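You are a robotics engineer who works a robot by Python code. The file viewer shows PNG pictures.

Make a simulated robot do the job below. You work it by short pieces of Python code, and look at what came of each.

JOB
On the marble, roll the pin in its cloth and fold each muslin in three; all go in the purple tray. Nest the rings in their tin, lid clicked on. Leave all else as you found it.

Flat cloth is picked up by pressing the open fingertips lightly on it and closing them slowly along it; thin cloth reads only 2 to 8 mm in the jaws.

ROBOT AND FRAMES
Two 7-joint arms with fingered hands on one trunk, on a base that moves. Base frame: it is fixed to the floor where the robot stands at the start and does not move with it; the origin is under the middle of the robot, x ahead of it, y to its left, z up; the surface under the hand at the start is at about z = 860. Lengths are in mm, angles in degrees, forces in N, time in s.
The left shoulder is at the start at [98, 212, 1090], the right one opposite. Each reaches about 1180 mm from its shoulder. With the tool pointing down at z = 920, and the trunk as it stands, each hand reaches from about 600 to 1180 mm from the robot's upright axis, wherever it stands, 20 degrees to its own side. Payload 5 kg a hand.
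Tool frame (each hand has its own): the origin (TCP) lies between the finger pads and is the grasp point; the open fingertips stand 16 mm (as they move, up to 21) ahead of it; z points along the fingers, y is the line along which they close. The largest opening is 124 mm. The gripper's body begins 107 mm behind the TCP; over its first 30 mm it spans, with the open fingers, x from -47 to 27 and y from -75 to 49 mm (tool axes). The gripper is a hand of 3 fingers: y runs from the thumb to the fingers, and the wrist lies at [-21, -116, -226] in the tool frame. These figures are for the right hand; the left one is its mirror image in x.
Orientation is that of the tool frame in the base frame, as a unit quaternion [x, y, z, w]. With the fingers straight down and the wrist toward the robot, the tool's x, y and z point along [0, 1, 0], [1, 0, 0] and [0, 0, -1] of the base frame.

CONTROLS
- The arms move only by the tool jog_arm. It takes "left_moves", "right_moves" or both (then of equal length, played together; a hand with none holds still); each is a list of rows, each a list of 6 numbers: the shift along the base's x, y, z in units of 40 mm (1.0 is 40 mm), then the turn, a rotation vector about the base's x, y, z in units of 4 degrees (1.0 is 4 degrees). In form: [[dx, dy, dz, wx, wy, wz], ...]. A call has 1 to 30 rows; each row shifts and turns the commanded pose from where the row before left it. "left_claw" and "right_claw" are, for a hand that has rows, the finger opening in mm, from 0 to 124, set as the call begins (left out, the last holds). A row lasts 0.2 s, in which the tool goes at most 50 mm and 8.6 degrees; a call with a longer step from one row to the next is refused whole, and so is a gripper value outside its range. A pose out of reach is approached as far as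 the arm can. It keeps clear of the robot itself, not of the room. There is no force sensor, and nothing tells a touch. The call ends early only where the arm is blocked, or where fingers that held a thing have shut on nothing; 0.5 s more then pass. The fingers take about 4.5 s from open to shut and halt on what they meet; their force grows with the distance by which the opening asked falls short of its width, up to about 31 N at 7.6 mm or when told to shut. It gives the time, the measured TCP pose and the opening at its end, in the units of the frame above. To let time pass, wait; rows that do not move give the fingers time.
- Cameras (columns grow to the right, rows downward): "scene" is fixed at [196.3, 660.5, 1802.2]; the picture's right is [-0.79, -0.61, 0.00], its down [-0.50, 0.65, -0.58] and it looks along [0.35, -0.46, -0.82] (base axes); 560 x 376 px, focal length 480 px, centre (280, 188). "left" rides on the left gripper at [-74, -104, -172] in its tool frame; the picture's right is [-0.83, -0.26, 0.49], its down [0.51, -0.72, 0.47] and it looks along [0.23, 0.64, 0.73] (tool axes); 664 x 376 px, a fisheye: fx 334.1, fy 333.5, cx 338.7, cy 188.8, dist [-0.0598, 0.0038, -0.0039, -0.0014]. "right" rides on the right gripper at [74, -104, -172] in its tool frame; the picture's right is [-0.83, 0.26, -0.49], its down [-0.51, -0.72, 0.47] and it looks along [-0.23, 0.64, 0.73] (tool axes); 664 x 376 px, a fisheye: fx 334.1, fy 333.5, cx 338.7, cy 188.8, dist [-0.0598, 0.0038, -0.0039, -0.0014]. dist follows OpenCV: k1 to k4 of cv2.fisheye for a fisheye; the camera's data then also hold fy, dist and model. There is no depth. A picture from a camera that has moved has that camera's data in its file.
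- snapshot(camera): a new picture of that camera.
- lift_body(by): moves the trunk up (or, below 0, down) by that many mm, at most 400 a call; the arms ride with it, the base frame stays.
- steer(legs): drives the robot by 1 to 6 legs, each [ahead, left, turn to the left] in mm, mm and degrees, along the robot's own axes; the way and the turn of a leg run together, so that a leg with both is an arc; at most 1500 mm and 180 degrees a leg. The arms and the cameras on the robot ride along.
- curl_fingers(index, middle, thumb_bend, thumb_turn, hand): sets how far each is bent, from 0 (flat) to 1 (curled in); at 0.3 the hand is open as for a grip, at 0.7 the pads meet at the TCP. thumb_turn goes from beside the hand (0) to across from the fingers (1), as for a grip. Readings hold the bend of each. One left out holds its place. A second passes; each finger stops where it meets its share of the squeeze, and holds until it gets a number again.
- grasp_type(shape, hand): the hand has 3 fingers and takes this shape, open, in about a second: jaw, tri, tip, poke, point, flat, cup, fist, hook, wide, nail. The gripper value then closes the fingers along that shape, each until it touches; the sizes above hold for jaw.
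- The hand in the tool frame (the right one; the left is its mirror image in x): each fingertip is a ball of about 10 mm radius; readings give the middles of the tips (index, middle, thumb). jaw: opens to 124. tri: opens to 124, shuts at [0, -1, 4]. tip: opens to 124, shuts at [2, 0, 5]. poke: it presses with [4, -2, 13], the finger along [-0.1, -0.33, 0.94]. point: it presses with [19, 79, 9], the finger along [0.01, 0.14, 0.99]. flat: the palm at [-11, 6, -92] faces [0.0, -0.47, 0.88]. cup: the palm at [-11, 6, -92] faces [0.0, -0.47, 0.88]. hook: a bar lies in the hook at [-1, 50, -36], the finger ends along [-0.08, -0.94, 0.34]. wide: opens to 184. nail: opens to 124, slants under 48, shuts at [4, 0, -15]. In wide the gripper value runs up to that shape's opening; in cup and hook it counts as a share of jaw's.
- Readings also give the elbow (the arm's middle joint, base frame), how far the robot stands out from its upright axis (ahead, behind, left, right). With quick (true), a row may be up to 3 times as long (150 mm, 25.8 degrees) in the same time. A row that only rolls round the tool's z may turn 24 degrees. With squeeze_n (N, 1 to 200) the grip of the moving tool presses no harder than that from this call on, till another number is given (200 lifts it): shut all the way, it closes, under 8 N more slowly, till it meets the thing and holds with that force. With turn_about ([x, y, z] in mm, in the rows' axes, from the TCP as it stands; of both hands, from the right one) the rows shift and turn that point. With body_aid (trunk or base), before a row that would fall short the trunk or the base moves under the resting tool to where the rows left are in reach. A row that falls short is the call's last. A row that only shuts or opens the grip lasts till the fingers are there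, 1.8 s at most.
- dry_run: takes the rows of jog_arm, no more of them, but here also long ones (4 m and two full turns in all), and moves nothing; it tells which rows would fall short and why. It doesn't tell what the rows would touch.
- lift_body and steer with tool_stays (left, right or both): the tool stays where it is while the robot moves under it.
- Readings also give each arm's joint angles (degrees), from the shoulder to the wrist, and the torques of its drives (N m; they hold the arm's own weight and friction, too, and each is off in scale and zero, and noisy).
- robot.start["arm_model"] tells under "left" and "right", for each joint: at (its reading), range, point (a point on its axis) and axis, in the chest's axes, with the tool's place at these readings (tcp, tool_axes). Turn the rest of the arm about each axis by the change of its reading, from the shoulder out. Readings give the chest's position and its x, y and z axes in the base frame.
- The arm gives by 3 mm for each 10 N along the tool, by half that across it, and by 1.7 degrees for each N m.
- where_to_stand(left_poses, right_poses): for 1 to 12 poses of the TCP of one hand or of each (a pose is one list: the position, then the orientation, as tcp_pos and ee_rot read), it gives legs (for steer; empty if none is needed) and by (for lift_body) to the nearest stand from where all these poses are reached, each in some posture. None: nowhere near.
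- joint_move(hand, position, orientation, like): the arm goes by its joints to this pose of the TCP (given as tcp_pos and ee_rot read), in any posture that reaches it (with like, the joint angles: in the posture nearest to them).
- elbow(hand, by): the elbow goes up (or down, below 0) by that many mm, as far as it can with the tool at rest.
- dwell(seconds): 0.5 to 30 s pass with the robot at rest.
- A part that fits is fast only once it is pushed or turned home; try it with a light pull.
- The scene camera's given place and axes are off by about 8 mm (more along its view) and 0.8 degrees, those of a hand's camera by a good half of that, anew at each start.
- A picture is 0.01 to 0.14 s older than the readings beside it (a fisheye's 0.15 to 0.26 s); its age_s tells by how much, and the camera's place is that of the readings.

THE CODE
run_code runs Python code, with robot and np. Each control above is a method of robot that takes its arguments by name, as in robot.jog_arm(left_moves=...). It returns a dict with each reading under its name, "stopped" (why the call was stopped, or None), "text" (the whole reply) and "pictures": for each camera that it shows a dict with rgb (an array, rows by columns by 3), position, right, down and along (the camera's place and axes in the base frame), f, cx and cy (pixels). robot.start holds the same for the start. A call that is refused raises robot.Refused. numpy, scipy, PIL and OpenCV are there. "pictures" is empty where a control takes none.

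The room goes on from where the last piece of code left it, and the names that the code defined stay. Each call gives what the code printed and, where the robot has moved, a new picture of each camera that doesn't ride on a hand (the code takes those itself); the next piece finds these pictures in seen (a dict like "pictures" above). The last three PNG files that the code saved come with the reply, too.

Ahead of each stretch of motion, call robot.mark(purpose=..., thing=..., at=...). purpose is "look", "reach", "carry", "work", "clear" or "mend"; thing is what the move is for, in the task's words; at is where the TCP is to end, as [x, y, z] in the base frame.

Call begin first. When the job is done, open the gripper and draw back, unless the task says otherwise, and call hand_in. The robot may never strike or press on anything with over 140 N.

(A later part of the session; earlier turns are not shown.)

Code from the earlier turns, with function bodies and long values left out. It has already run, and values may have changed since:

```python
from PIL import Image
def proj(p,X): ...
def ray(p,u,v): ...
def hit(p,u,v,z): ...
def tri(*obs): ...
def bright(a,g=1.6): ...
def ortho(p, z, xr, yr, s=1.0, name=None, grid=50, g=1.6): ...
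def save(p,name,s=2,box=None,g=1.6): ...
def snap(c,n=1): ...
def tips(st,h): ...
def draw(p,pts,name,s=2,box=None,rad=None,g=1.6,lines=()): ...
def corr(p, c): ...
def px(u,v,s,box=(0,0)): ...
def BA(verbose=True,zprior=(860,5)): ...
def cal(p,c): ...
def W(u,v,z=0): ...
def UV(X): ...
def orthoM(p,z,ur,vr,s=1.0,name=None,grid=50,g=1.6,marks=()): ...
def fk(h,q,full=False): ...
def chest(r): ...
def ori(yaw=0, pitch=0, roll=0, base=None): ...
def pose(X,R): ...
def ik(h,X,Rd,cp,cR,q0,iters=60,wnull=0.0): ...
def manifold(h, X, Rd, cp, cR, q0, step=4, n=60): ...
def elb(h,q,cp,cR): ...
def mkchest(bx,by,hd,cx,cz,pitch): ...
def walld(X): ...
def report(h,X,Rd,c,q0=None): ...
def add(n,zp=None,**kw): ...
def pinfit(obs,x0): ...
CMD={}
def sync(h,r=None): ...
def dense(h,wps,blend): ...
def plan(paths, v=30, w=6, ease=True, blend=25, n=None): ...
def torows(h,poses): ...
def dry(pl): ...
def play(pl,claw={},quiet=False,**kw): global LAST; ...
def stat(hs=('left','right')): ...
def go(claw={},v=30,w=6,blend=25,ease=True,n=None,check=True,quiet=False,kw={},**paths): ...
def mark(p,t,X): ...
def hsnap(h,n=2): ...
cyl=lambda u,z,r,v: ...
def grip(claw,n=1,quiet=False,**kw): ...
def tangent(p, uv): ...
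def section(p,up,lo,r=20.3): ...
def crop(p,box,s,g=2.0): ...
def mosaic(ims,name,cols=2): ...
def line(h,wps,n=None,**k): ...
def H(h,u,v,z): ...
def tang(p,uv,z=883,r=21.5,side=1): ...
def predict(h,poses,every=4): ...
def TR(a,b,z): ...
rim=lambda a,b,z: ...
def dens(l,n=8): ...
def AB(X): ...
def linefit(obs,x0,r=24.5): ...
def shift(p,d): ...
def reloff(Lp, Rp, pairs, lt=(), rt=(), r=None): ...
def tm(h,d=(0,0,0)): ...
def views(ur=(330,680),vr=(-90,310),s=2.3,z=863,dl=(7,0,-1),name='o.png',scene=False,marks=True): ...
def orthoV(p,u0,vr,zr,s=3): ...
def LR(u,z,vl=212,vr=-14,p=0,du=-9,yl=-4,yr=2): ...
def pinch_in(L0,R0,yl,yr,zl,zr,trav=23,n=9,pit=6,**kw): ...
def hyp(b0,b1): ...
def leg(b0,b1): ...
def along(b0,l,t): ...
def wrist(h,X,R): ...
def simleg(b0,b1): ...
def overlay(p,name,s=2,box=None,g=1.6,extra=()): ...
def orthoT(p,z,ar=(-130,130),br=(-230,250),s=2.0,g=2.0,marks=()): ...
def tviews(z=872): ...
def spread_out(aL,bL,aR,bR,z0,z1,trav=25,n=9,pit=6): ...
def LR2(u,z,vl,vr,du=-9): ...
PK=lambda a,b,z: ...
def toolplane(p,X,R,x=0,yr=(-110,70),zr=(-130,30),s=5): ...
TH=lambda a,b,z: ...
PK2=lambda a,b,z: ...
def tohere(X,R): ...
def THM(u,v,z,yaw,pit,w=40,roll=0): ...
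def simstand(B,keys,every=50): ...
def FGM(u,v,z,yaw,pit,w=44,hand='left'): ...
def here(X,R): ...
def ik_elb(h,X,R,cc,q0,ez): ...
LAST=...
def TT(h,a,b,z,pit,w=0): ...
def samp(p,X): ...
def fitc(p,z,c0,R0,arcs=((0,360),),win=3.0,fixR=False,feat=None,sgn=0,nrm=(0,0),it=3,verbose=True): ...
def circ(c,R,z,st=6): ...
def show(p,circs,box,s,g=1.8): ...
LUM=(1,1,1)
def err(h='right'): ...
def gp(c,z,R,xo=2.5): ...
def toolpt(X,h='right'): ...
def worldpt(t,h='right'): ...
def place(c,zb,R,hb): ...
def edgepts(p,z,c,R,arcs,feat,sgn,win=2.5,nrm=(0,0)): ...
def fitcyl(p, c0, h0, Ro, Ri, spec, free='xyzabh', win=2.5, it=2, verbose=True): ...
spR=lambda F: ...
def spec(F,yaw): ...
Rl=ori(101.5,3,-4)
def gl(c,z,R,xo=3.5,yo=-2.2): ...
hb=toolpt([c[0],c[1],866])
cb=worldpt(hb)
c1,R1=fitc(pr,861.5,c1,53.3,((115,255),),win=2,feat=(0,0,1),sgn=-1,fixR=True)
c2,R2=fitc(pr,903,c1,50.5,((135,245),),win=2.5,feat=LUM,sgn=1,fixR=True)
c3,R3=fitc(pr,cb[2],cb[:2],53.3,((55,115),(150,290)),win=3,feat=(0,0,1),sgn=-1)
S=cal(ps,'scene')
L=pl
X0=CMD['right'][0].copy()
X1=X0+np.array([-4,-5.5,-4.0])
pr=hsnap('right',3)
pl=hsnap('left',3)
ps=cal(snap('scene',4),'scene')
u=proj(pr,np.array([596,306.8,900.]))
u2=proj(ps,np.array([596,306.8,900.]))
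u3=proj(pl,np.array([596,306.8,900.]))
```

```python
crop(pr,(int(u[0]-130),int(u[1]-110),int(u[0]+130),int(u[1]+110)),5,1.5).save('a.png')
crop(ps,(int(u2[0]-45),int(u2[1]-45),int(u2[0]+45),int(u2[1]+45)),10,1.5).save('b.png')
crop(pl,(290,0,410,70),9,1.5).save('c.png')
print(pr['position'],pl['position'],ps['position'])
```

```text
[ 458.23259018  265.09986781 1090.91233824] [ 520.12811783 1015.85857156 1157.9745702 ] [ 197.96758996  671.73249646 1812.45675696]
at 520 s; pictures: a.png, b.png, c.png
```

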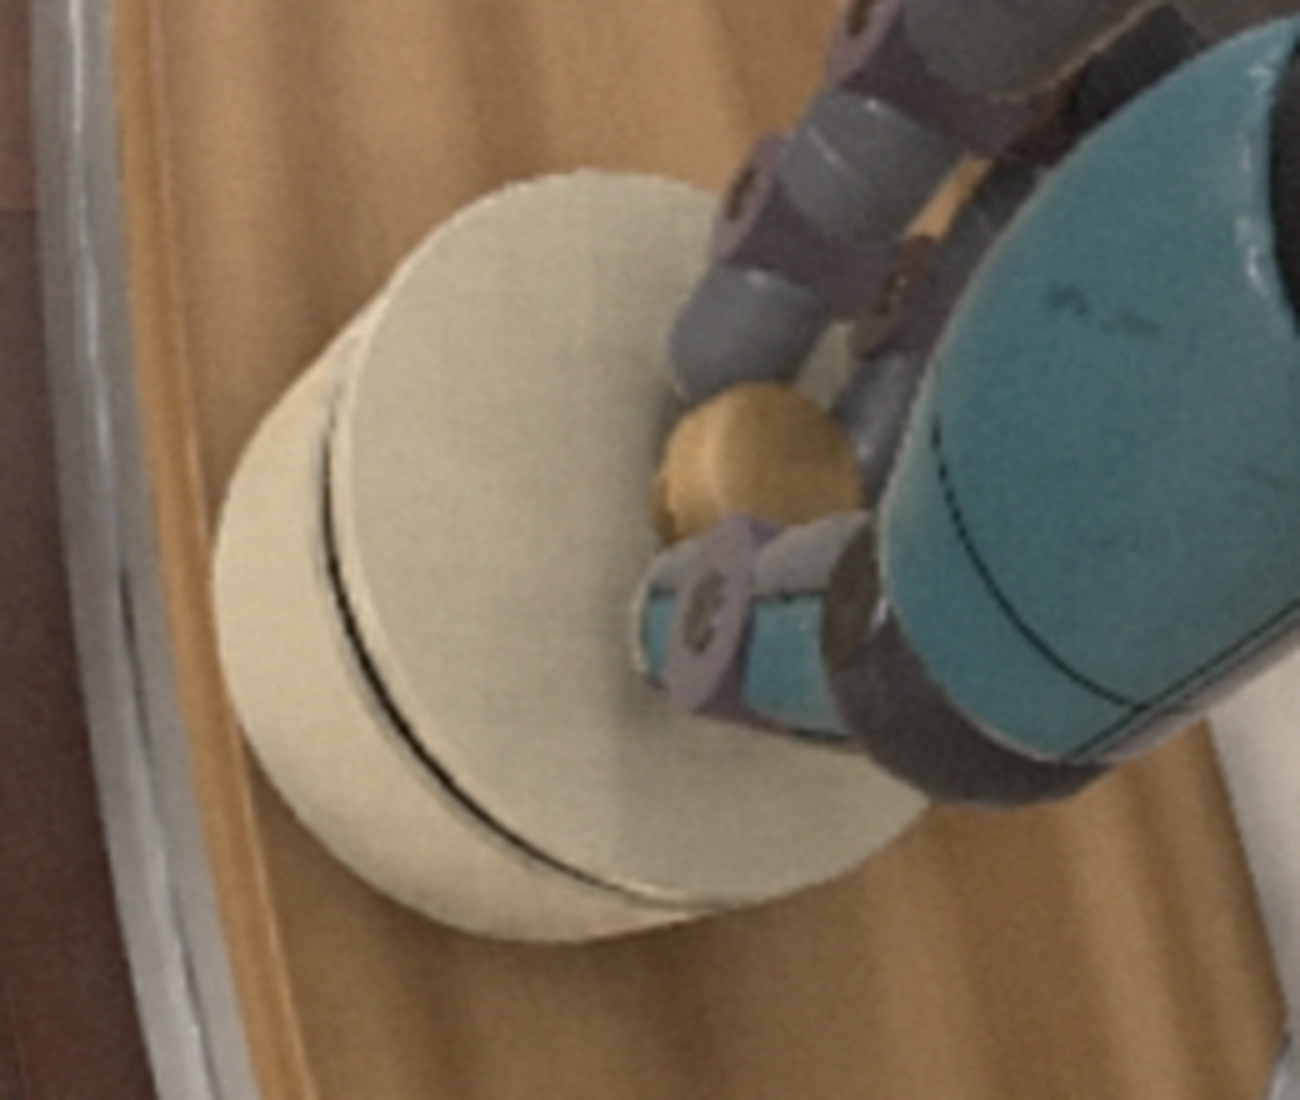

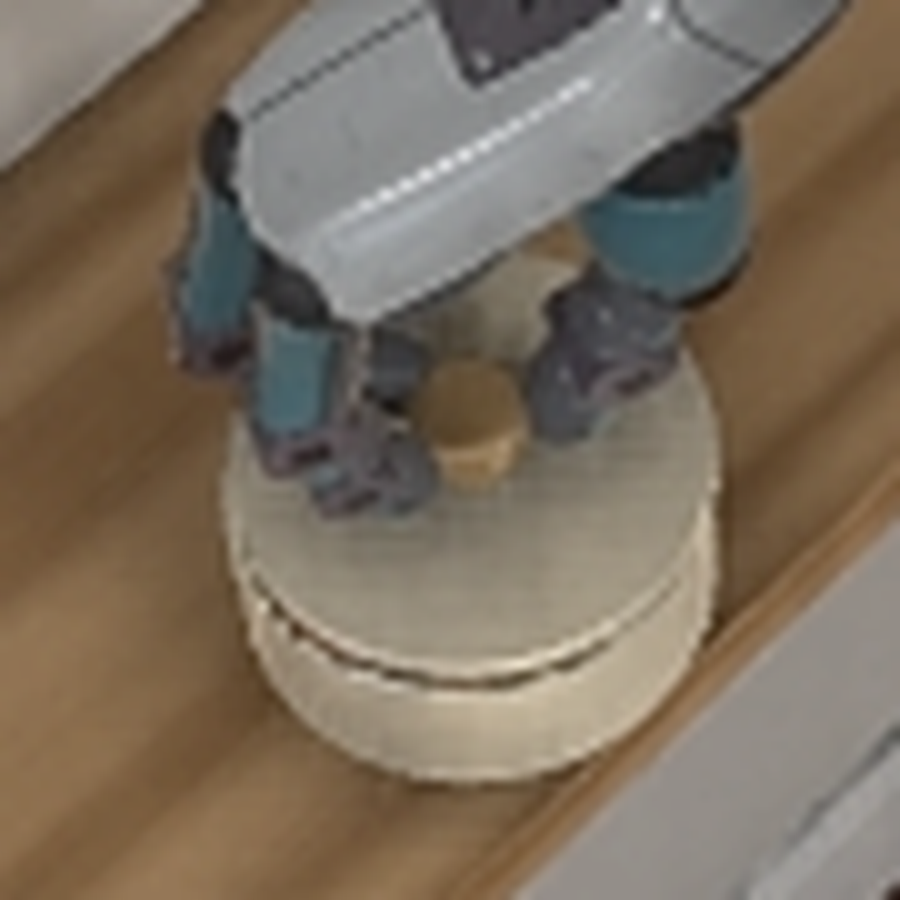

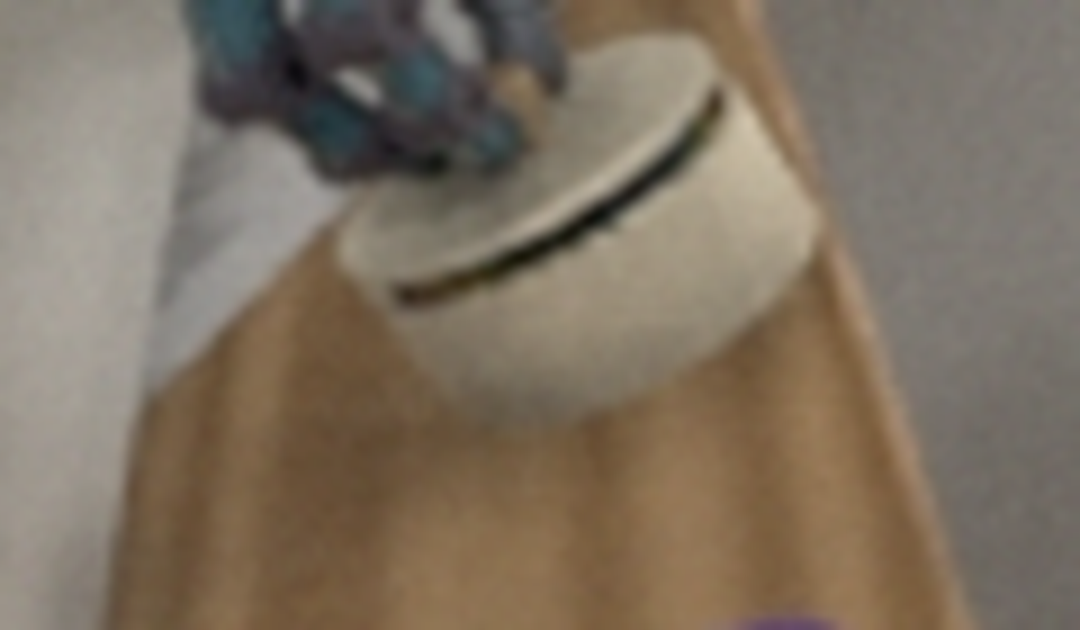

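```python
L=worldpt(hb)
ct=np.array([595.82,307.21])
for z in (911,913.7,916):
    fitc(pr,z,L[:2],53,((75,290),),win=3)
    fitc(pr,z,L[:2],53,((75,125),(255,290)),win=3,feat=(0,0,1),sgn=-1)
for z in (902,903,904):
    fitc(pr,z,ct,50.6,((160,235),),win=2,feat=(1,1,1),sgn=1,fixR=True)
box=(int(u[0]-110),int(u[1]-100),int(u[0]+90),int(u[1]+100))
show(pr,[circ(ct,53.3,861.5),circ(L[:2],53,L[2]),circ(ct,53.3,903),circ(L[:2],53,L[2]-4.5)],box,7,1.5).save('a.png')
show(ps,[circ(ct,53.3,861.5),circ(L[:2],53,L[2]),circ(ct,53.3,903)],(int(u2[0]-35),int(u2[1]-30),int(u2[0]+35),int(u2[1]+40)),14,1.5).save('b.png')
show(pl,[circ(ct,53.3,861.5),circ(L[:2],53,L[2]),circ(ct,53.3,903)],(310,0,400,60),14,1.5).save('c.png')
```

```text
z 911.0 c [595.81 308.49] R 53.79 n 70 mad 0.30
z 911.0 c [597.4  308.95] R 54.02 n 29 mad 0.20
z 913.7 c [593.78 307.84] R 53.01 n 70 mad 0.30
z 913.7 c [595.39 308.33] R 53.25 n 29 mad 0.20
z 916.0 c [592.01 307.28] R 52.31 n 70 mad 0.27
z 916.0 c [593.59 307.76] R 52.54 n 29 mad 0.22
z 902.0 c [595.32 307.6 ] R 50.60 n 25 mad 0.11
z 903.0 c [594.86 307.46] R 50.60 n 25 mad 0.11
z 904.0 c [594.4  307.31] R 50.60 n 25 mad 0.11
at 520 s; pictures: a.png, b.png, c.png
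```

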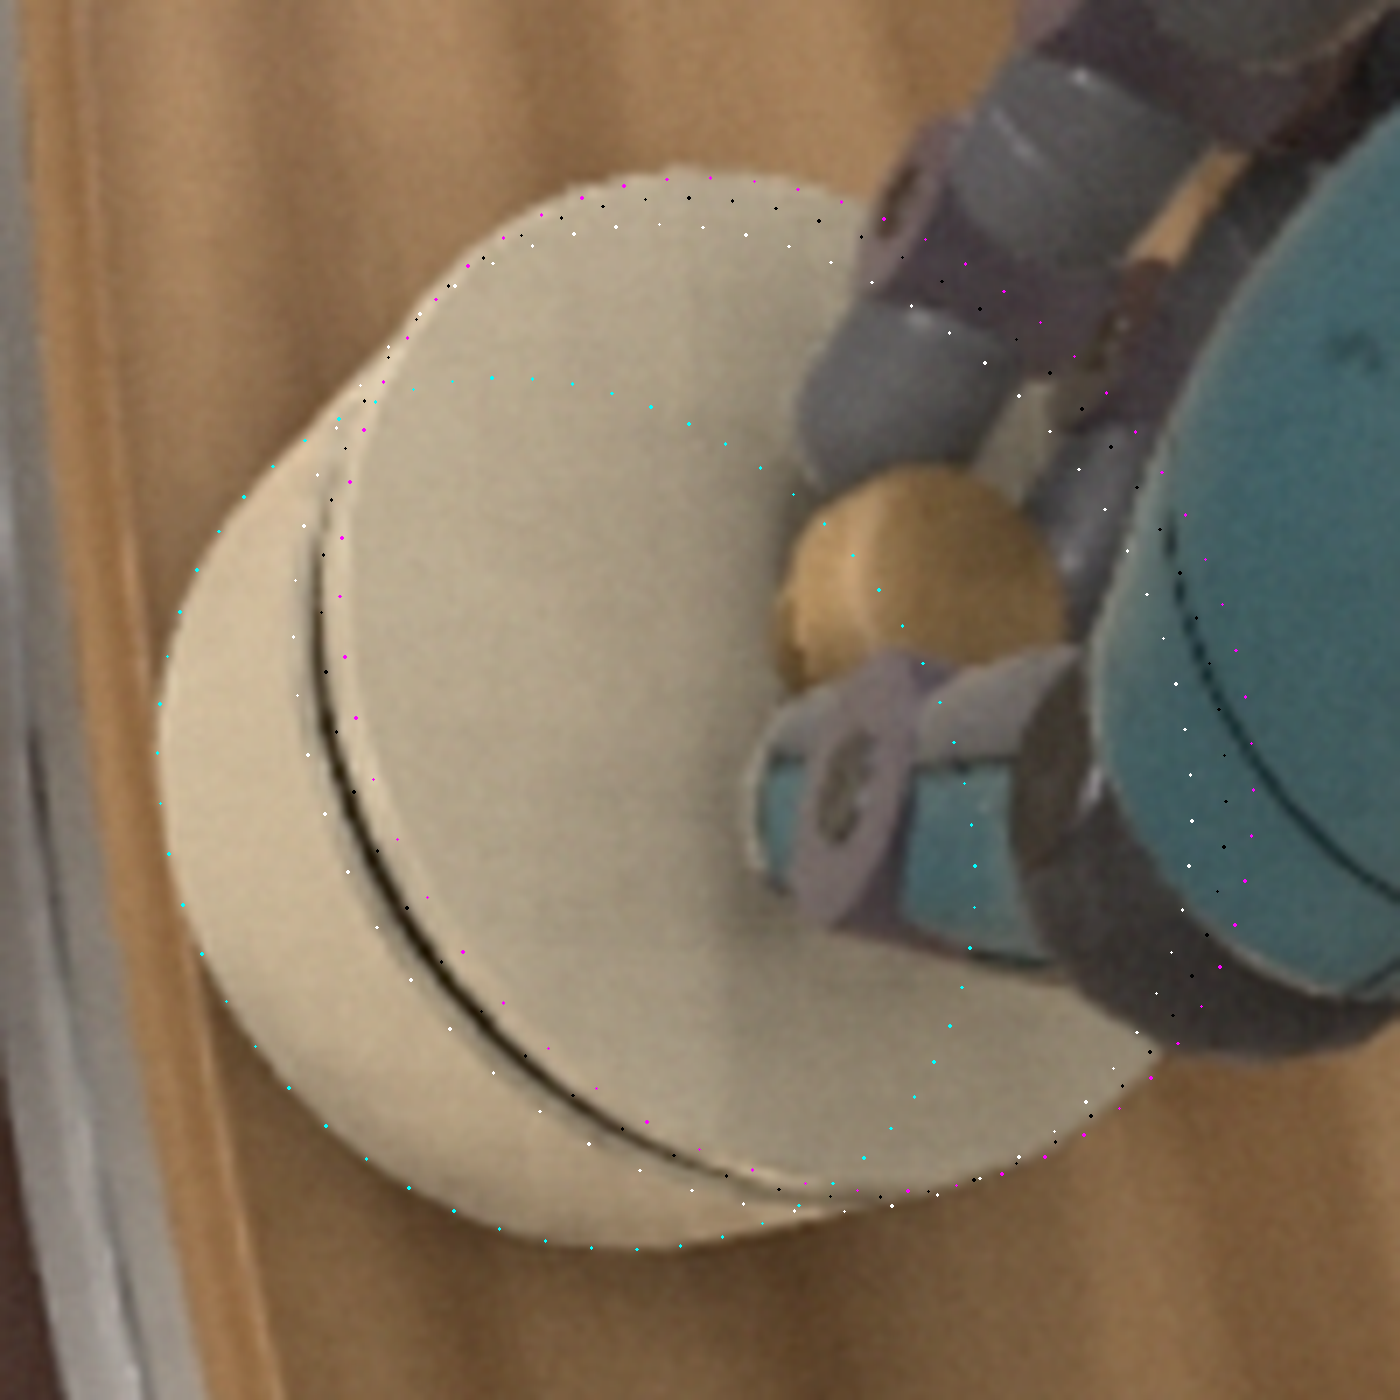

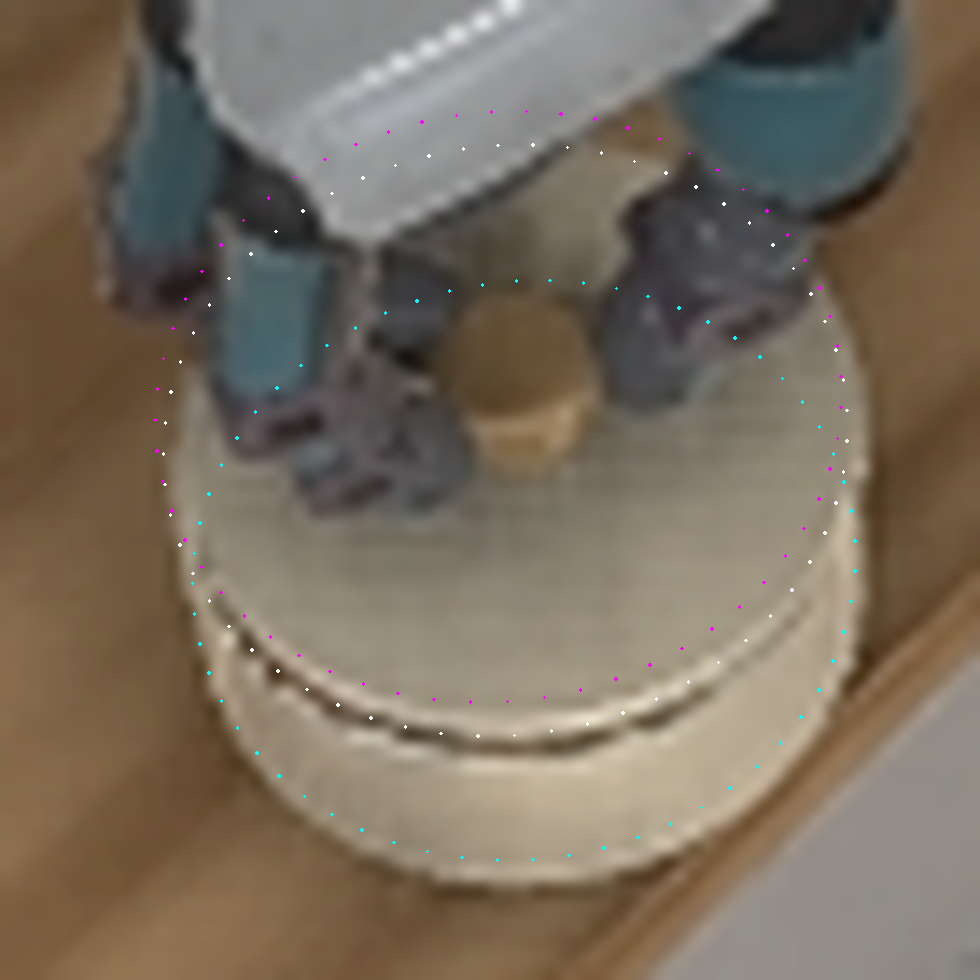

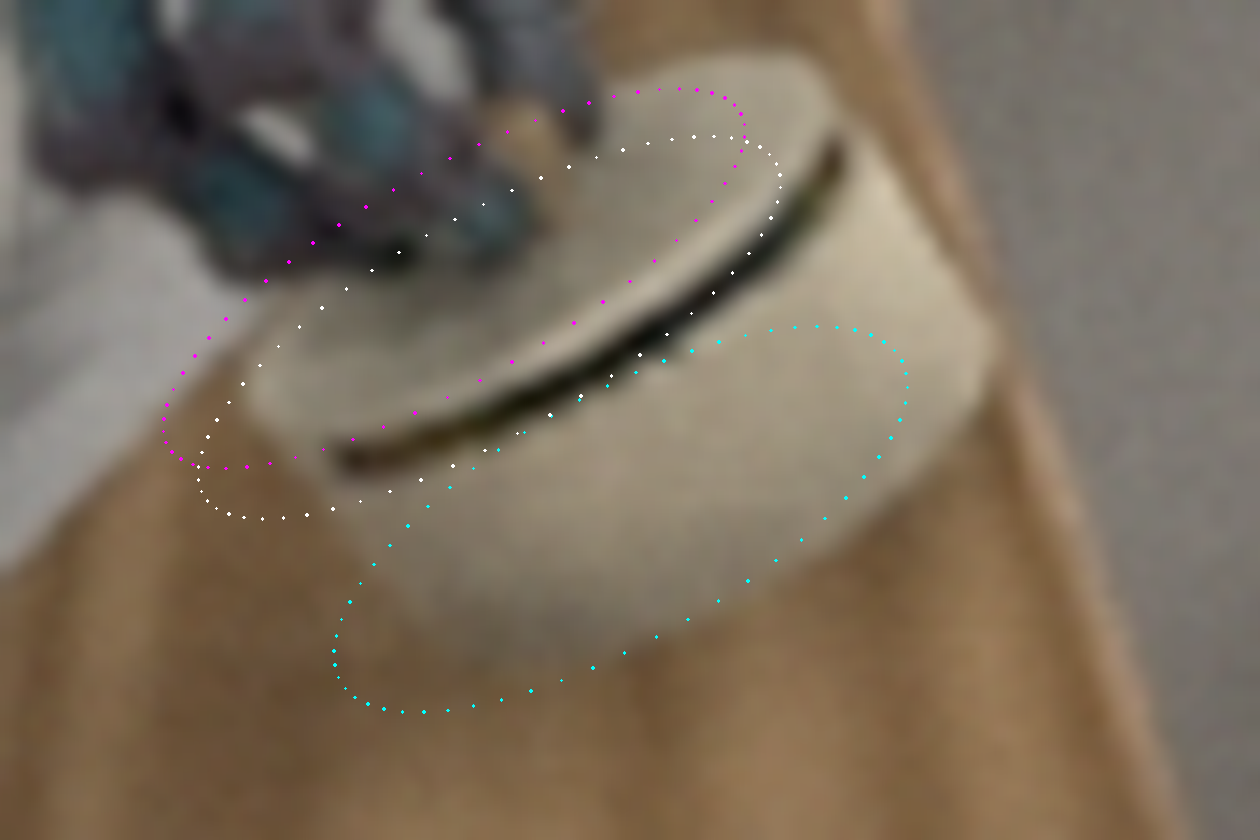

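```python
X2=CMD['right'][0]+np.array([-0.2,-0.7,-8.5])
mark('carry','lid',X2)
go(right=[(X2,Rl)],v=3,blend=1)
print(worldpt(hb),err(),LAST['right_grip_width'])
pr=hsnap('right',3); pl=hsnap('left',3); ps=cal(snap('scene',4),'scene')
ct,R=fitc(pr,861.5,ct,53.3,((115,255),),win=3,feat=(0,0,1),sgn=-1)
L=worldpt(hb)
fitc(pr,L[2],L[:2],53,((75,125),(255,290)),win=3,feat=(0,0,1),sgn=-1)
def lidviews():
    u=proj(pr,np.array([ct[0],ct[1],900.]))
    crop(pr,(int(u[0]-110),int(u[1]-100),int(u[0]+90),int(u[1]+100)),6,1.5).save('a.png')
    crop(ps,(int(u2[0]-35),int(u2[1]-30),int(u2[0]+35),int(u2[1]+40)),12,1.5).save('b.png')
    crop(pl,(310,0,400,60),12,1.5).save('c.png')
lidviews()
```

```text
t521.1 right uvz [164.3 645.1 924.8] err [ 1.4 -2.   3.9] [-0.1 -0.2  0.2] w 14.5 tips [[8.6, 18.8, 5.0], [-15.6, 15.2, 5.1], [-0.3, -18.1, 2.9]] 
    q [ 48.  69. -51. 120.  72. -46. -15.] tq [16.7, 21.14, 16.5, 6.84, 0.08, 0.97, -0.04] elb [ 167.   83. 1193.] wall 532
[595.63414711 307.00134734 907.00768763] [-0.56224489 -2.34552099  3.91195587] 14.5
z 861.5 c [597.54 308.84] R 53.43 n 46 mad 0.10
z 907.0 c [594.86 307.35] R 53.06 n 29 mad 0.10
at 521 s; pictures: scene, a.png, b.png, c.png
```

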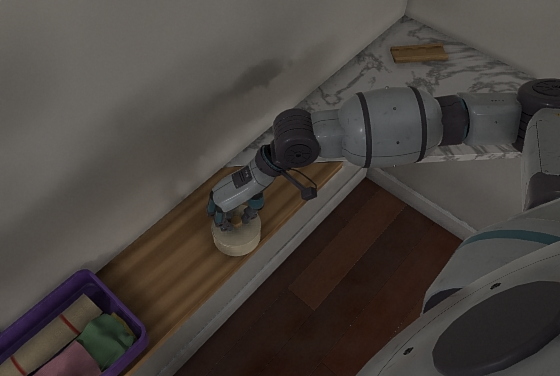

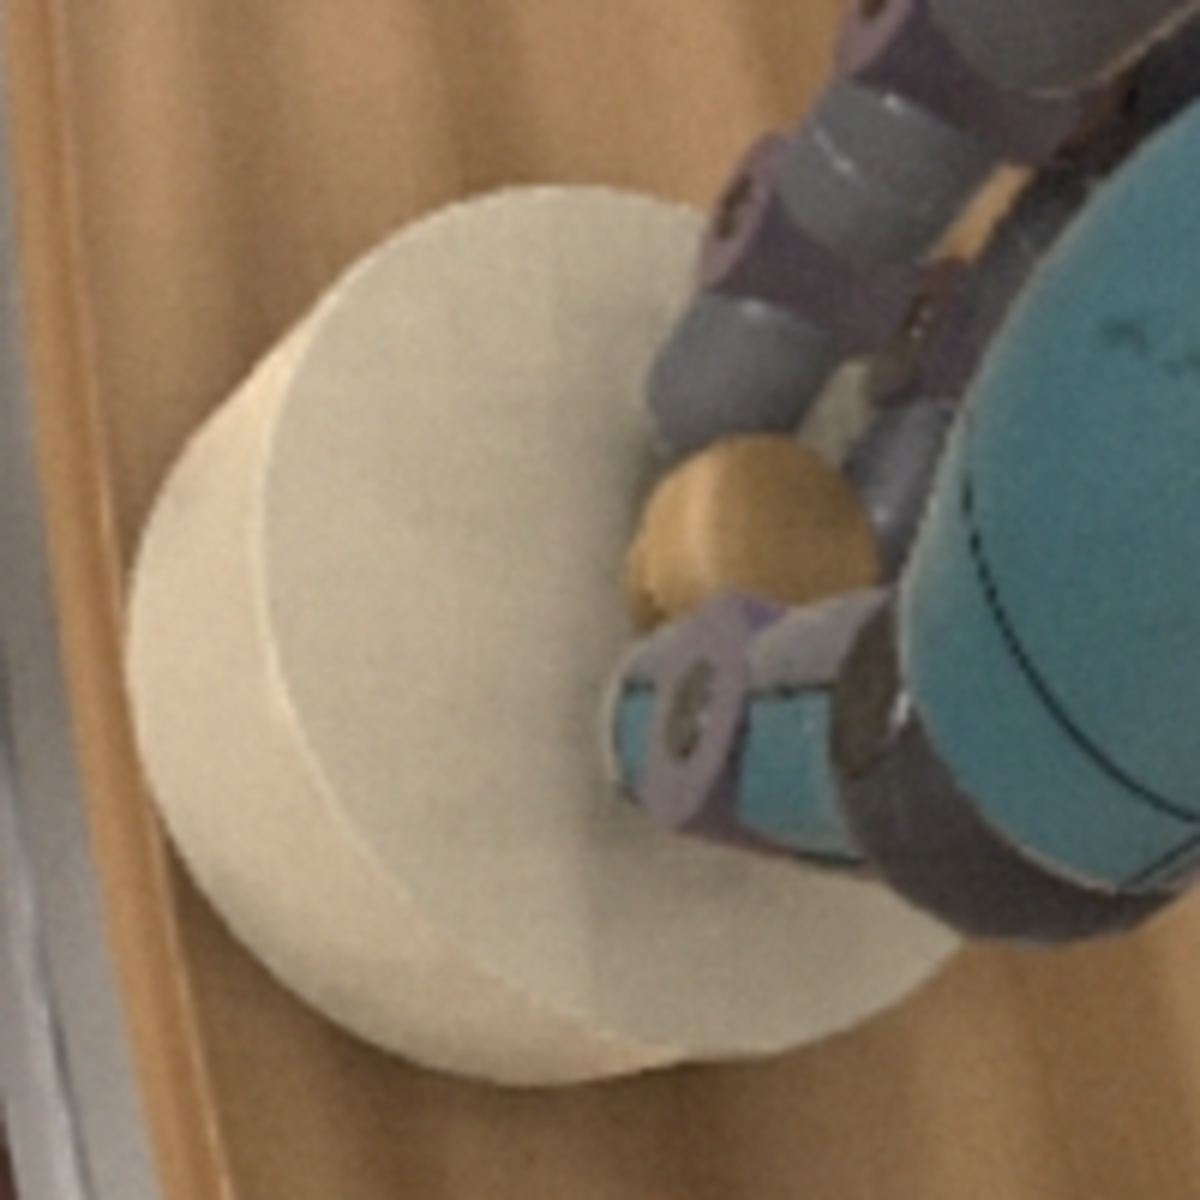

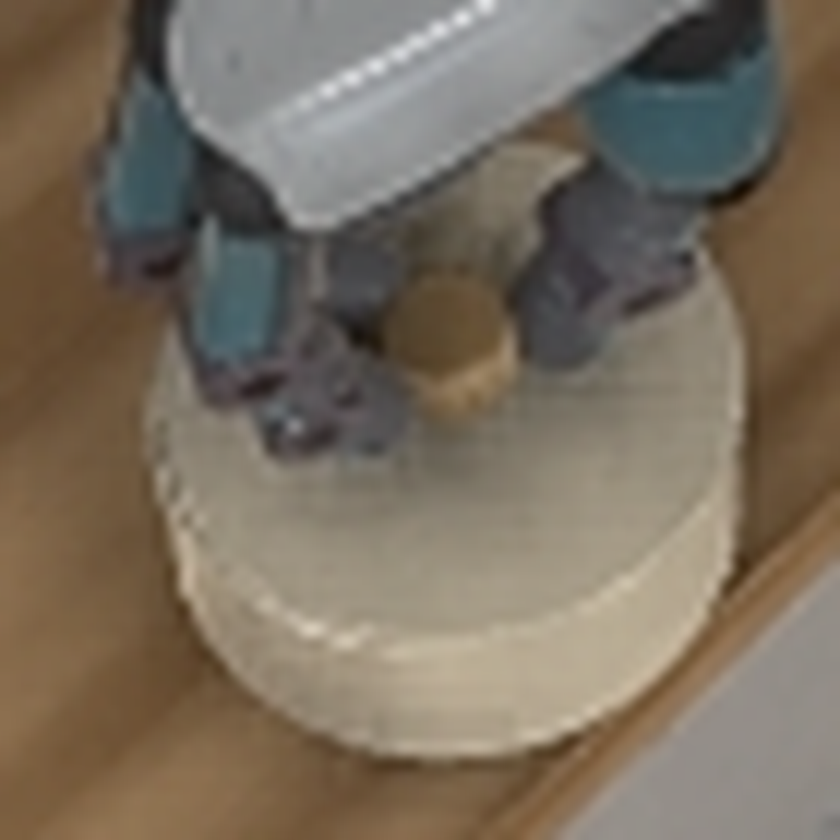

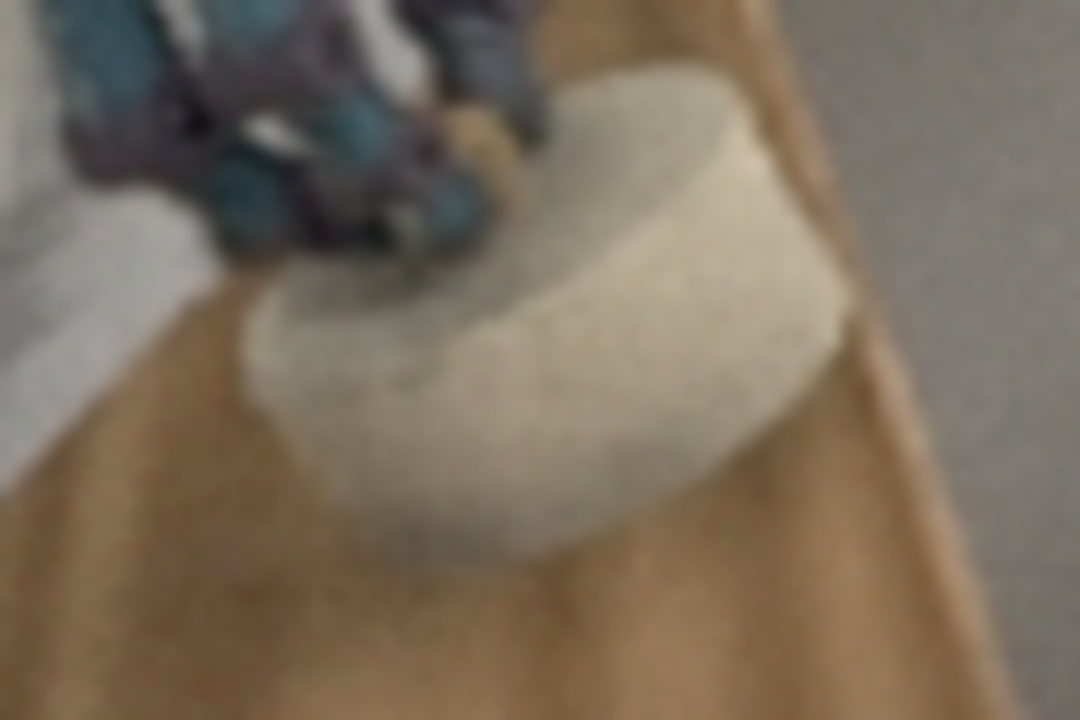

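```python
pr=hsnap('right',10); pl=hsnap('left',10); ps=cal(snap('scene',16),'scene')
prA,plA,psA=pr,pl,ps
ct,R=fitc(pr,861.5,ct,53.3,((115,255),),win=3,feat=(0,0,1),sgn=-1)
L=worldpt(hb)
for z in (905,907,909):
    fitc(pr,z,L[:2],53,((75,125),(255,290)),win=3,feat=(0,0,1),sgn=-1)
    fitc(pr,z,L[:2],53,((75,290),),win=2.5,feat=(1,1,1),sgn=0)
u=proj(pr,np.array([ct[0],ct[1],900.]))
box=(int(u[0]-100),int(u[1]-85),int(u[0]+70),int(u[1]+95))
im=np.array(crop(pr,box,7,1.0)).astype(float)
g=im.mean(2); lo,hi=np.percentile(g[500:900,150:500],[1,99.5]); print(lo,hi)
Image.fromarray(np.clip((im-lo+25)/(hi-lo+30)*255,0,255).astype(np.uint8)).save('a.png')
crop(ps,(int(u2[0]-30),int(u2[1]-25),int(u2[0]+34),int(u2[1]+38)),16,1.7).save('b.png')
crop(pl,(320,0,390,55),16,1.3).save('c.png')
```

```text
z 861.5 c [597.46 308.83] R 53.37 n 46 mad 0.10
z 905.0 c [596.49 307.82] R 53.68 n 29 mad 0.09
z 905.0 c [598.06 307.99] R 53.62 n 70 mad 0.27
z 907.0 c [594.96 307.35] R 53.08 n 29 mad 0.09
z 907.0 c [596.5  307.52] R 53.02 n 70 mad 0.24
z 909.0 c [593.39 306.87] R 52.48 n 29 mad 0.12
z 909.0 c [594.94 307.05] R 52.42 n 70 mad 0.24
105.0 137.33333333333334
at 521 s; pictures: a.png, b.png, c.png
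```

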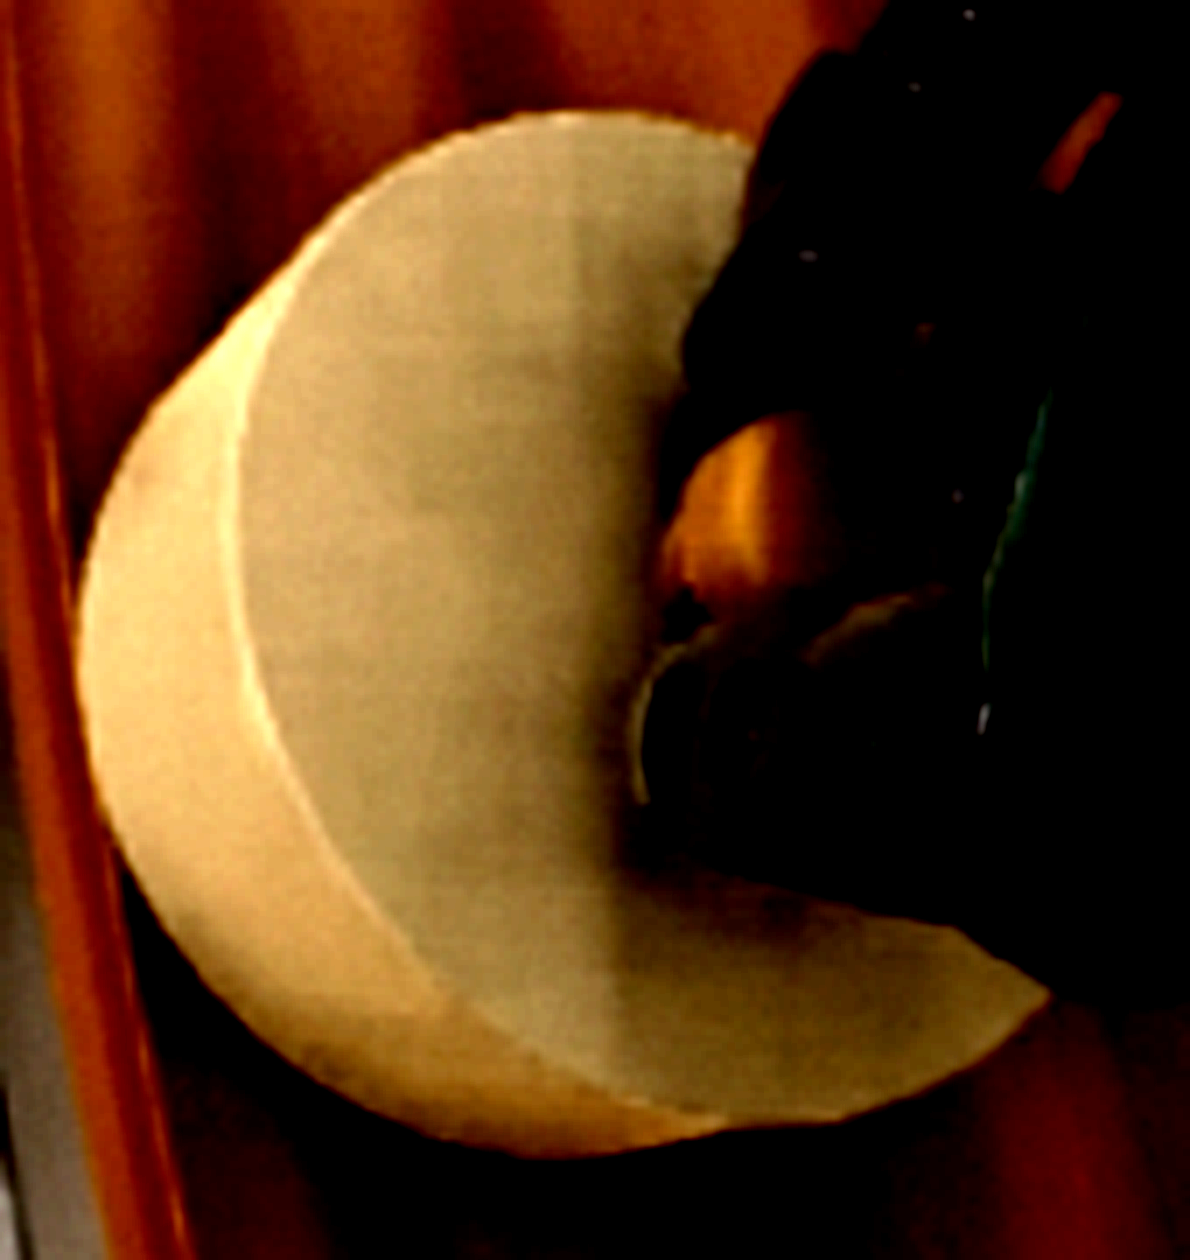

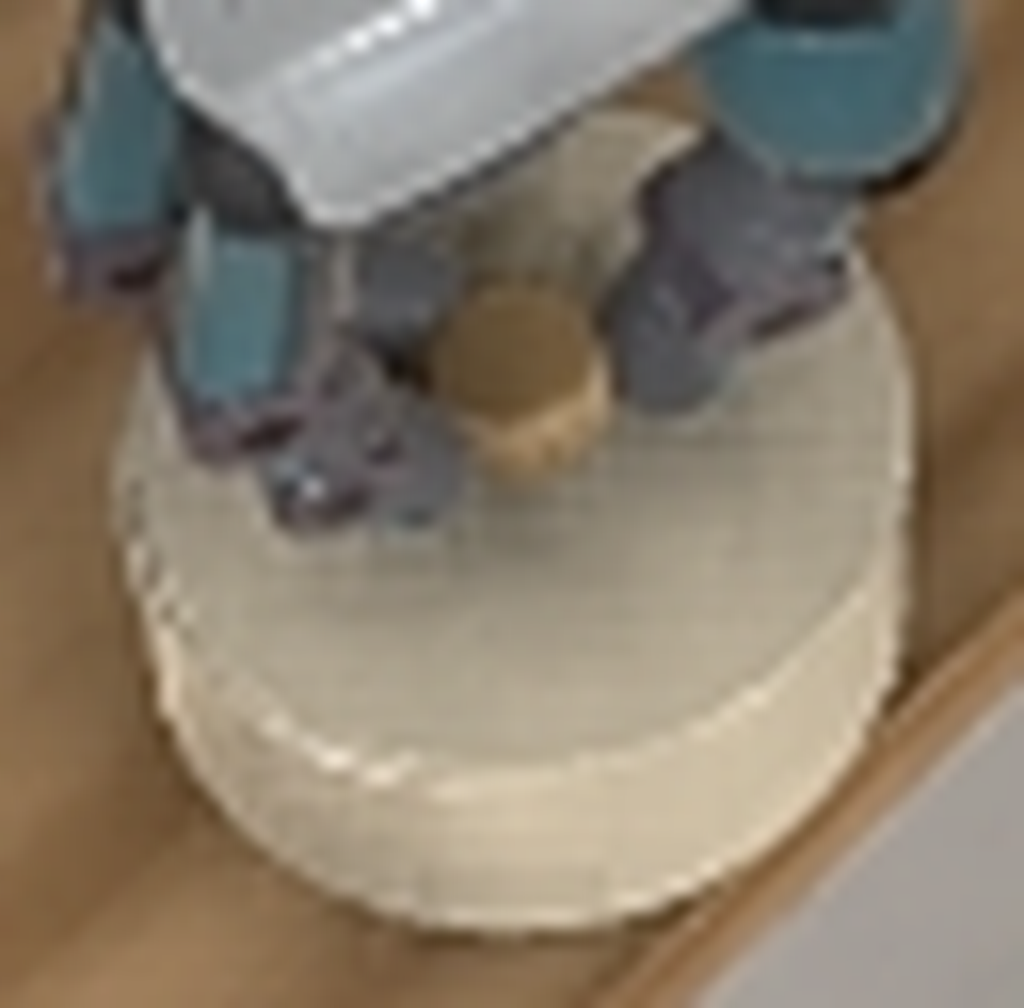

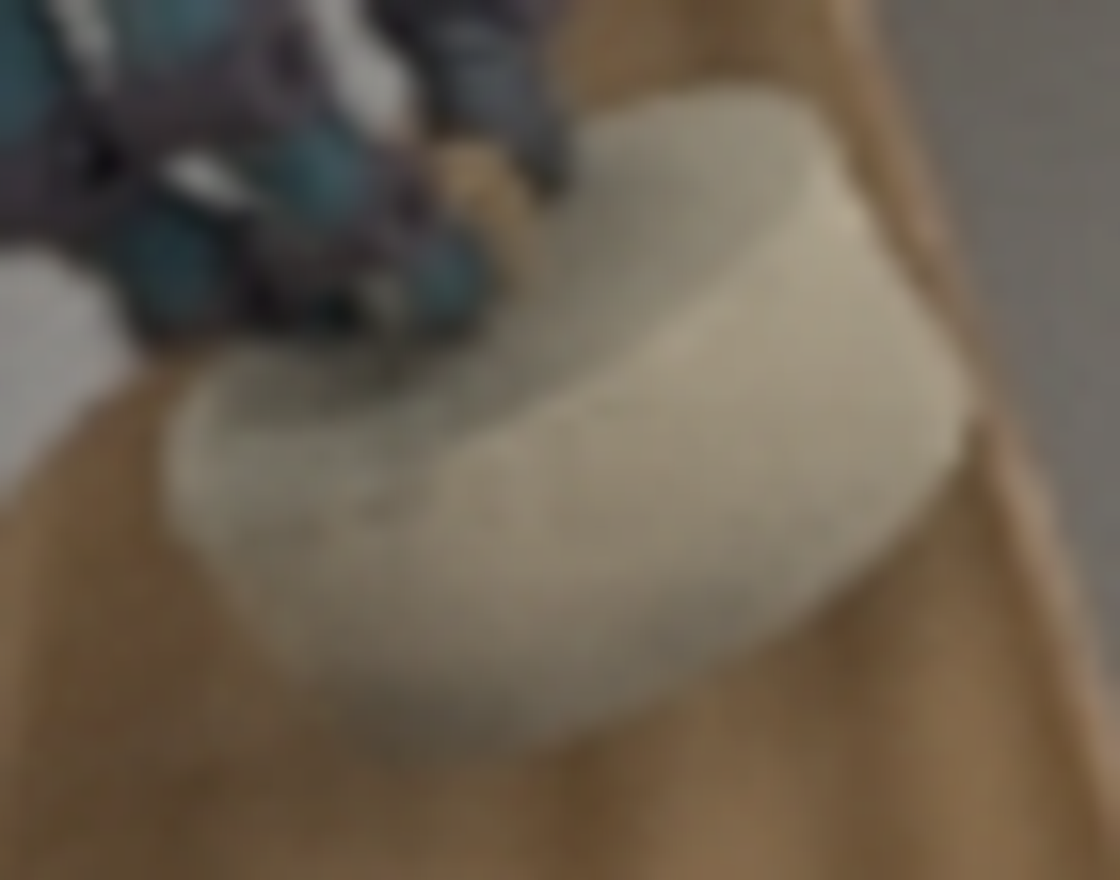

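```python
X3=CMD['right'][0]+np.array([0.5,0.9,-10.5])
mark('work','lid',X3)
go(right=[(X3,Rl)],v=3,blend=1)
print(worldpt(hb),err(),LAST['right_grip_width'])
pr=hsnap('right',6); pl=hsnap('left',6); ps=cal(snap('scene',10),'scene')
prB,plB,psB=pr,pl,ps
ct2,R=fitc(pr,861.5,ct,53.3,((115,255),),win=4,feat=(0,0,1),sgn=-1)
L=worldpt(hb)
for z in (903,905,907):
    fitc(pr,z,L[:2],53,((75,125),(255,290)),win=4,feat=(0,0,1),sgn=-1)
    fitc(pr,z,ct2,53,((75,290),),win=2.5,feat=(1,1,1),sgn=0)
def lidviews():
    u=proj(pr,np.array([ct[0],ct[1],900.]))
    crop(pr,(int(u[0]-110),int(u[1]-100),int(u[0]+90),int(u[1]+100)),6,1.5).save('a.png')
    crop(ps,(int(u2[0]-30),int(u2[1]-25),int(u2[0]+34),int(u2[1]+38)),16,1.7).save('b.png')
    crop(pl,(320,0,390,55),16,1.3).save('c.png')
lidviews()
```

```text
t522.3 right uvz [163.9 646.8 923.4] err [ 1.3 -1.2 13. ] [-0.1 -0.3  0.2] w 13.3 tips [[8.6, 18.8, 5.0], [-16.4, 14.1, 4.8], [-0.3, -17.0, 2.1]] 
    q [ 48.  69. -51. 120.  72. -46. -15.] tq [6.28, 20.41, 6.42, 1.64, -0.78, -1.5, -0.39] elb [ 167.   84. 1191.] wall 533
[596.6679183  308.4901108  905.61544573] [-0.06224489 -1.74552099 13.01195587] 13.3
z 861.5 c [597.68 308.92] R 53.43 n 46 mad 0.10
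z 903.0 c [598.94 309.69] R 53.98 n 29 mad 0.11
z 903.0 c [600.69 309.92] R 53.86 n 66 mad 0.27
z 905.0 c [597.38 309.22] R 53.39 n 29 mad 0.10
z 905.0 c [599.11 309.44] R 53.27 n 66 mad 0.29
z 907.0 c [595.83 308.74] R 52.79 n 29 mad 0.15
z 907.0 c [597.52 308.95] R 52.65 n 66 mad 0.24
at 522 s; pictures: scene, a.png, b.png, c.png
```

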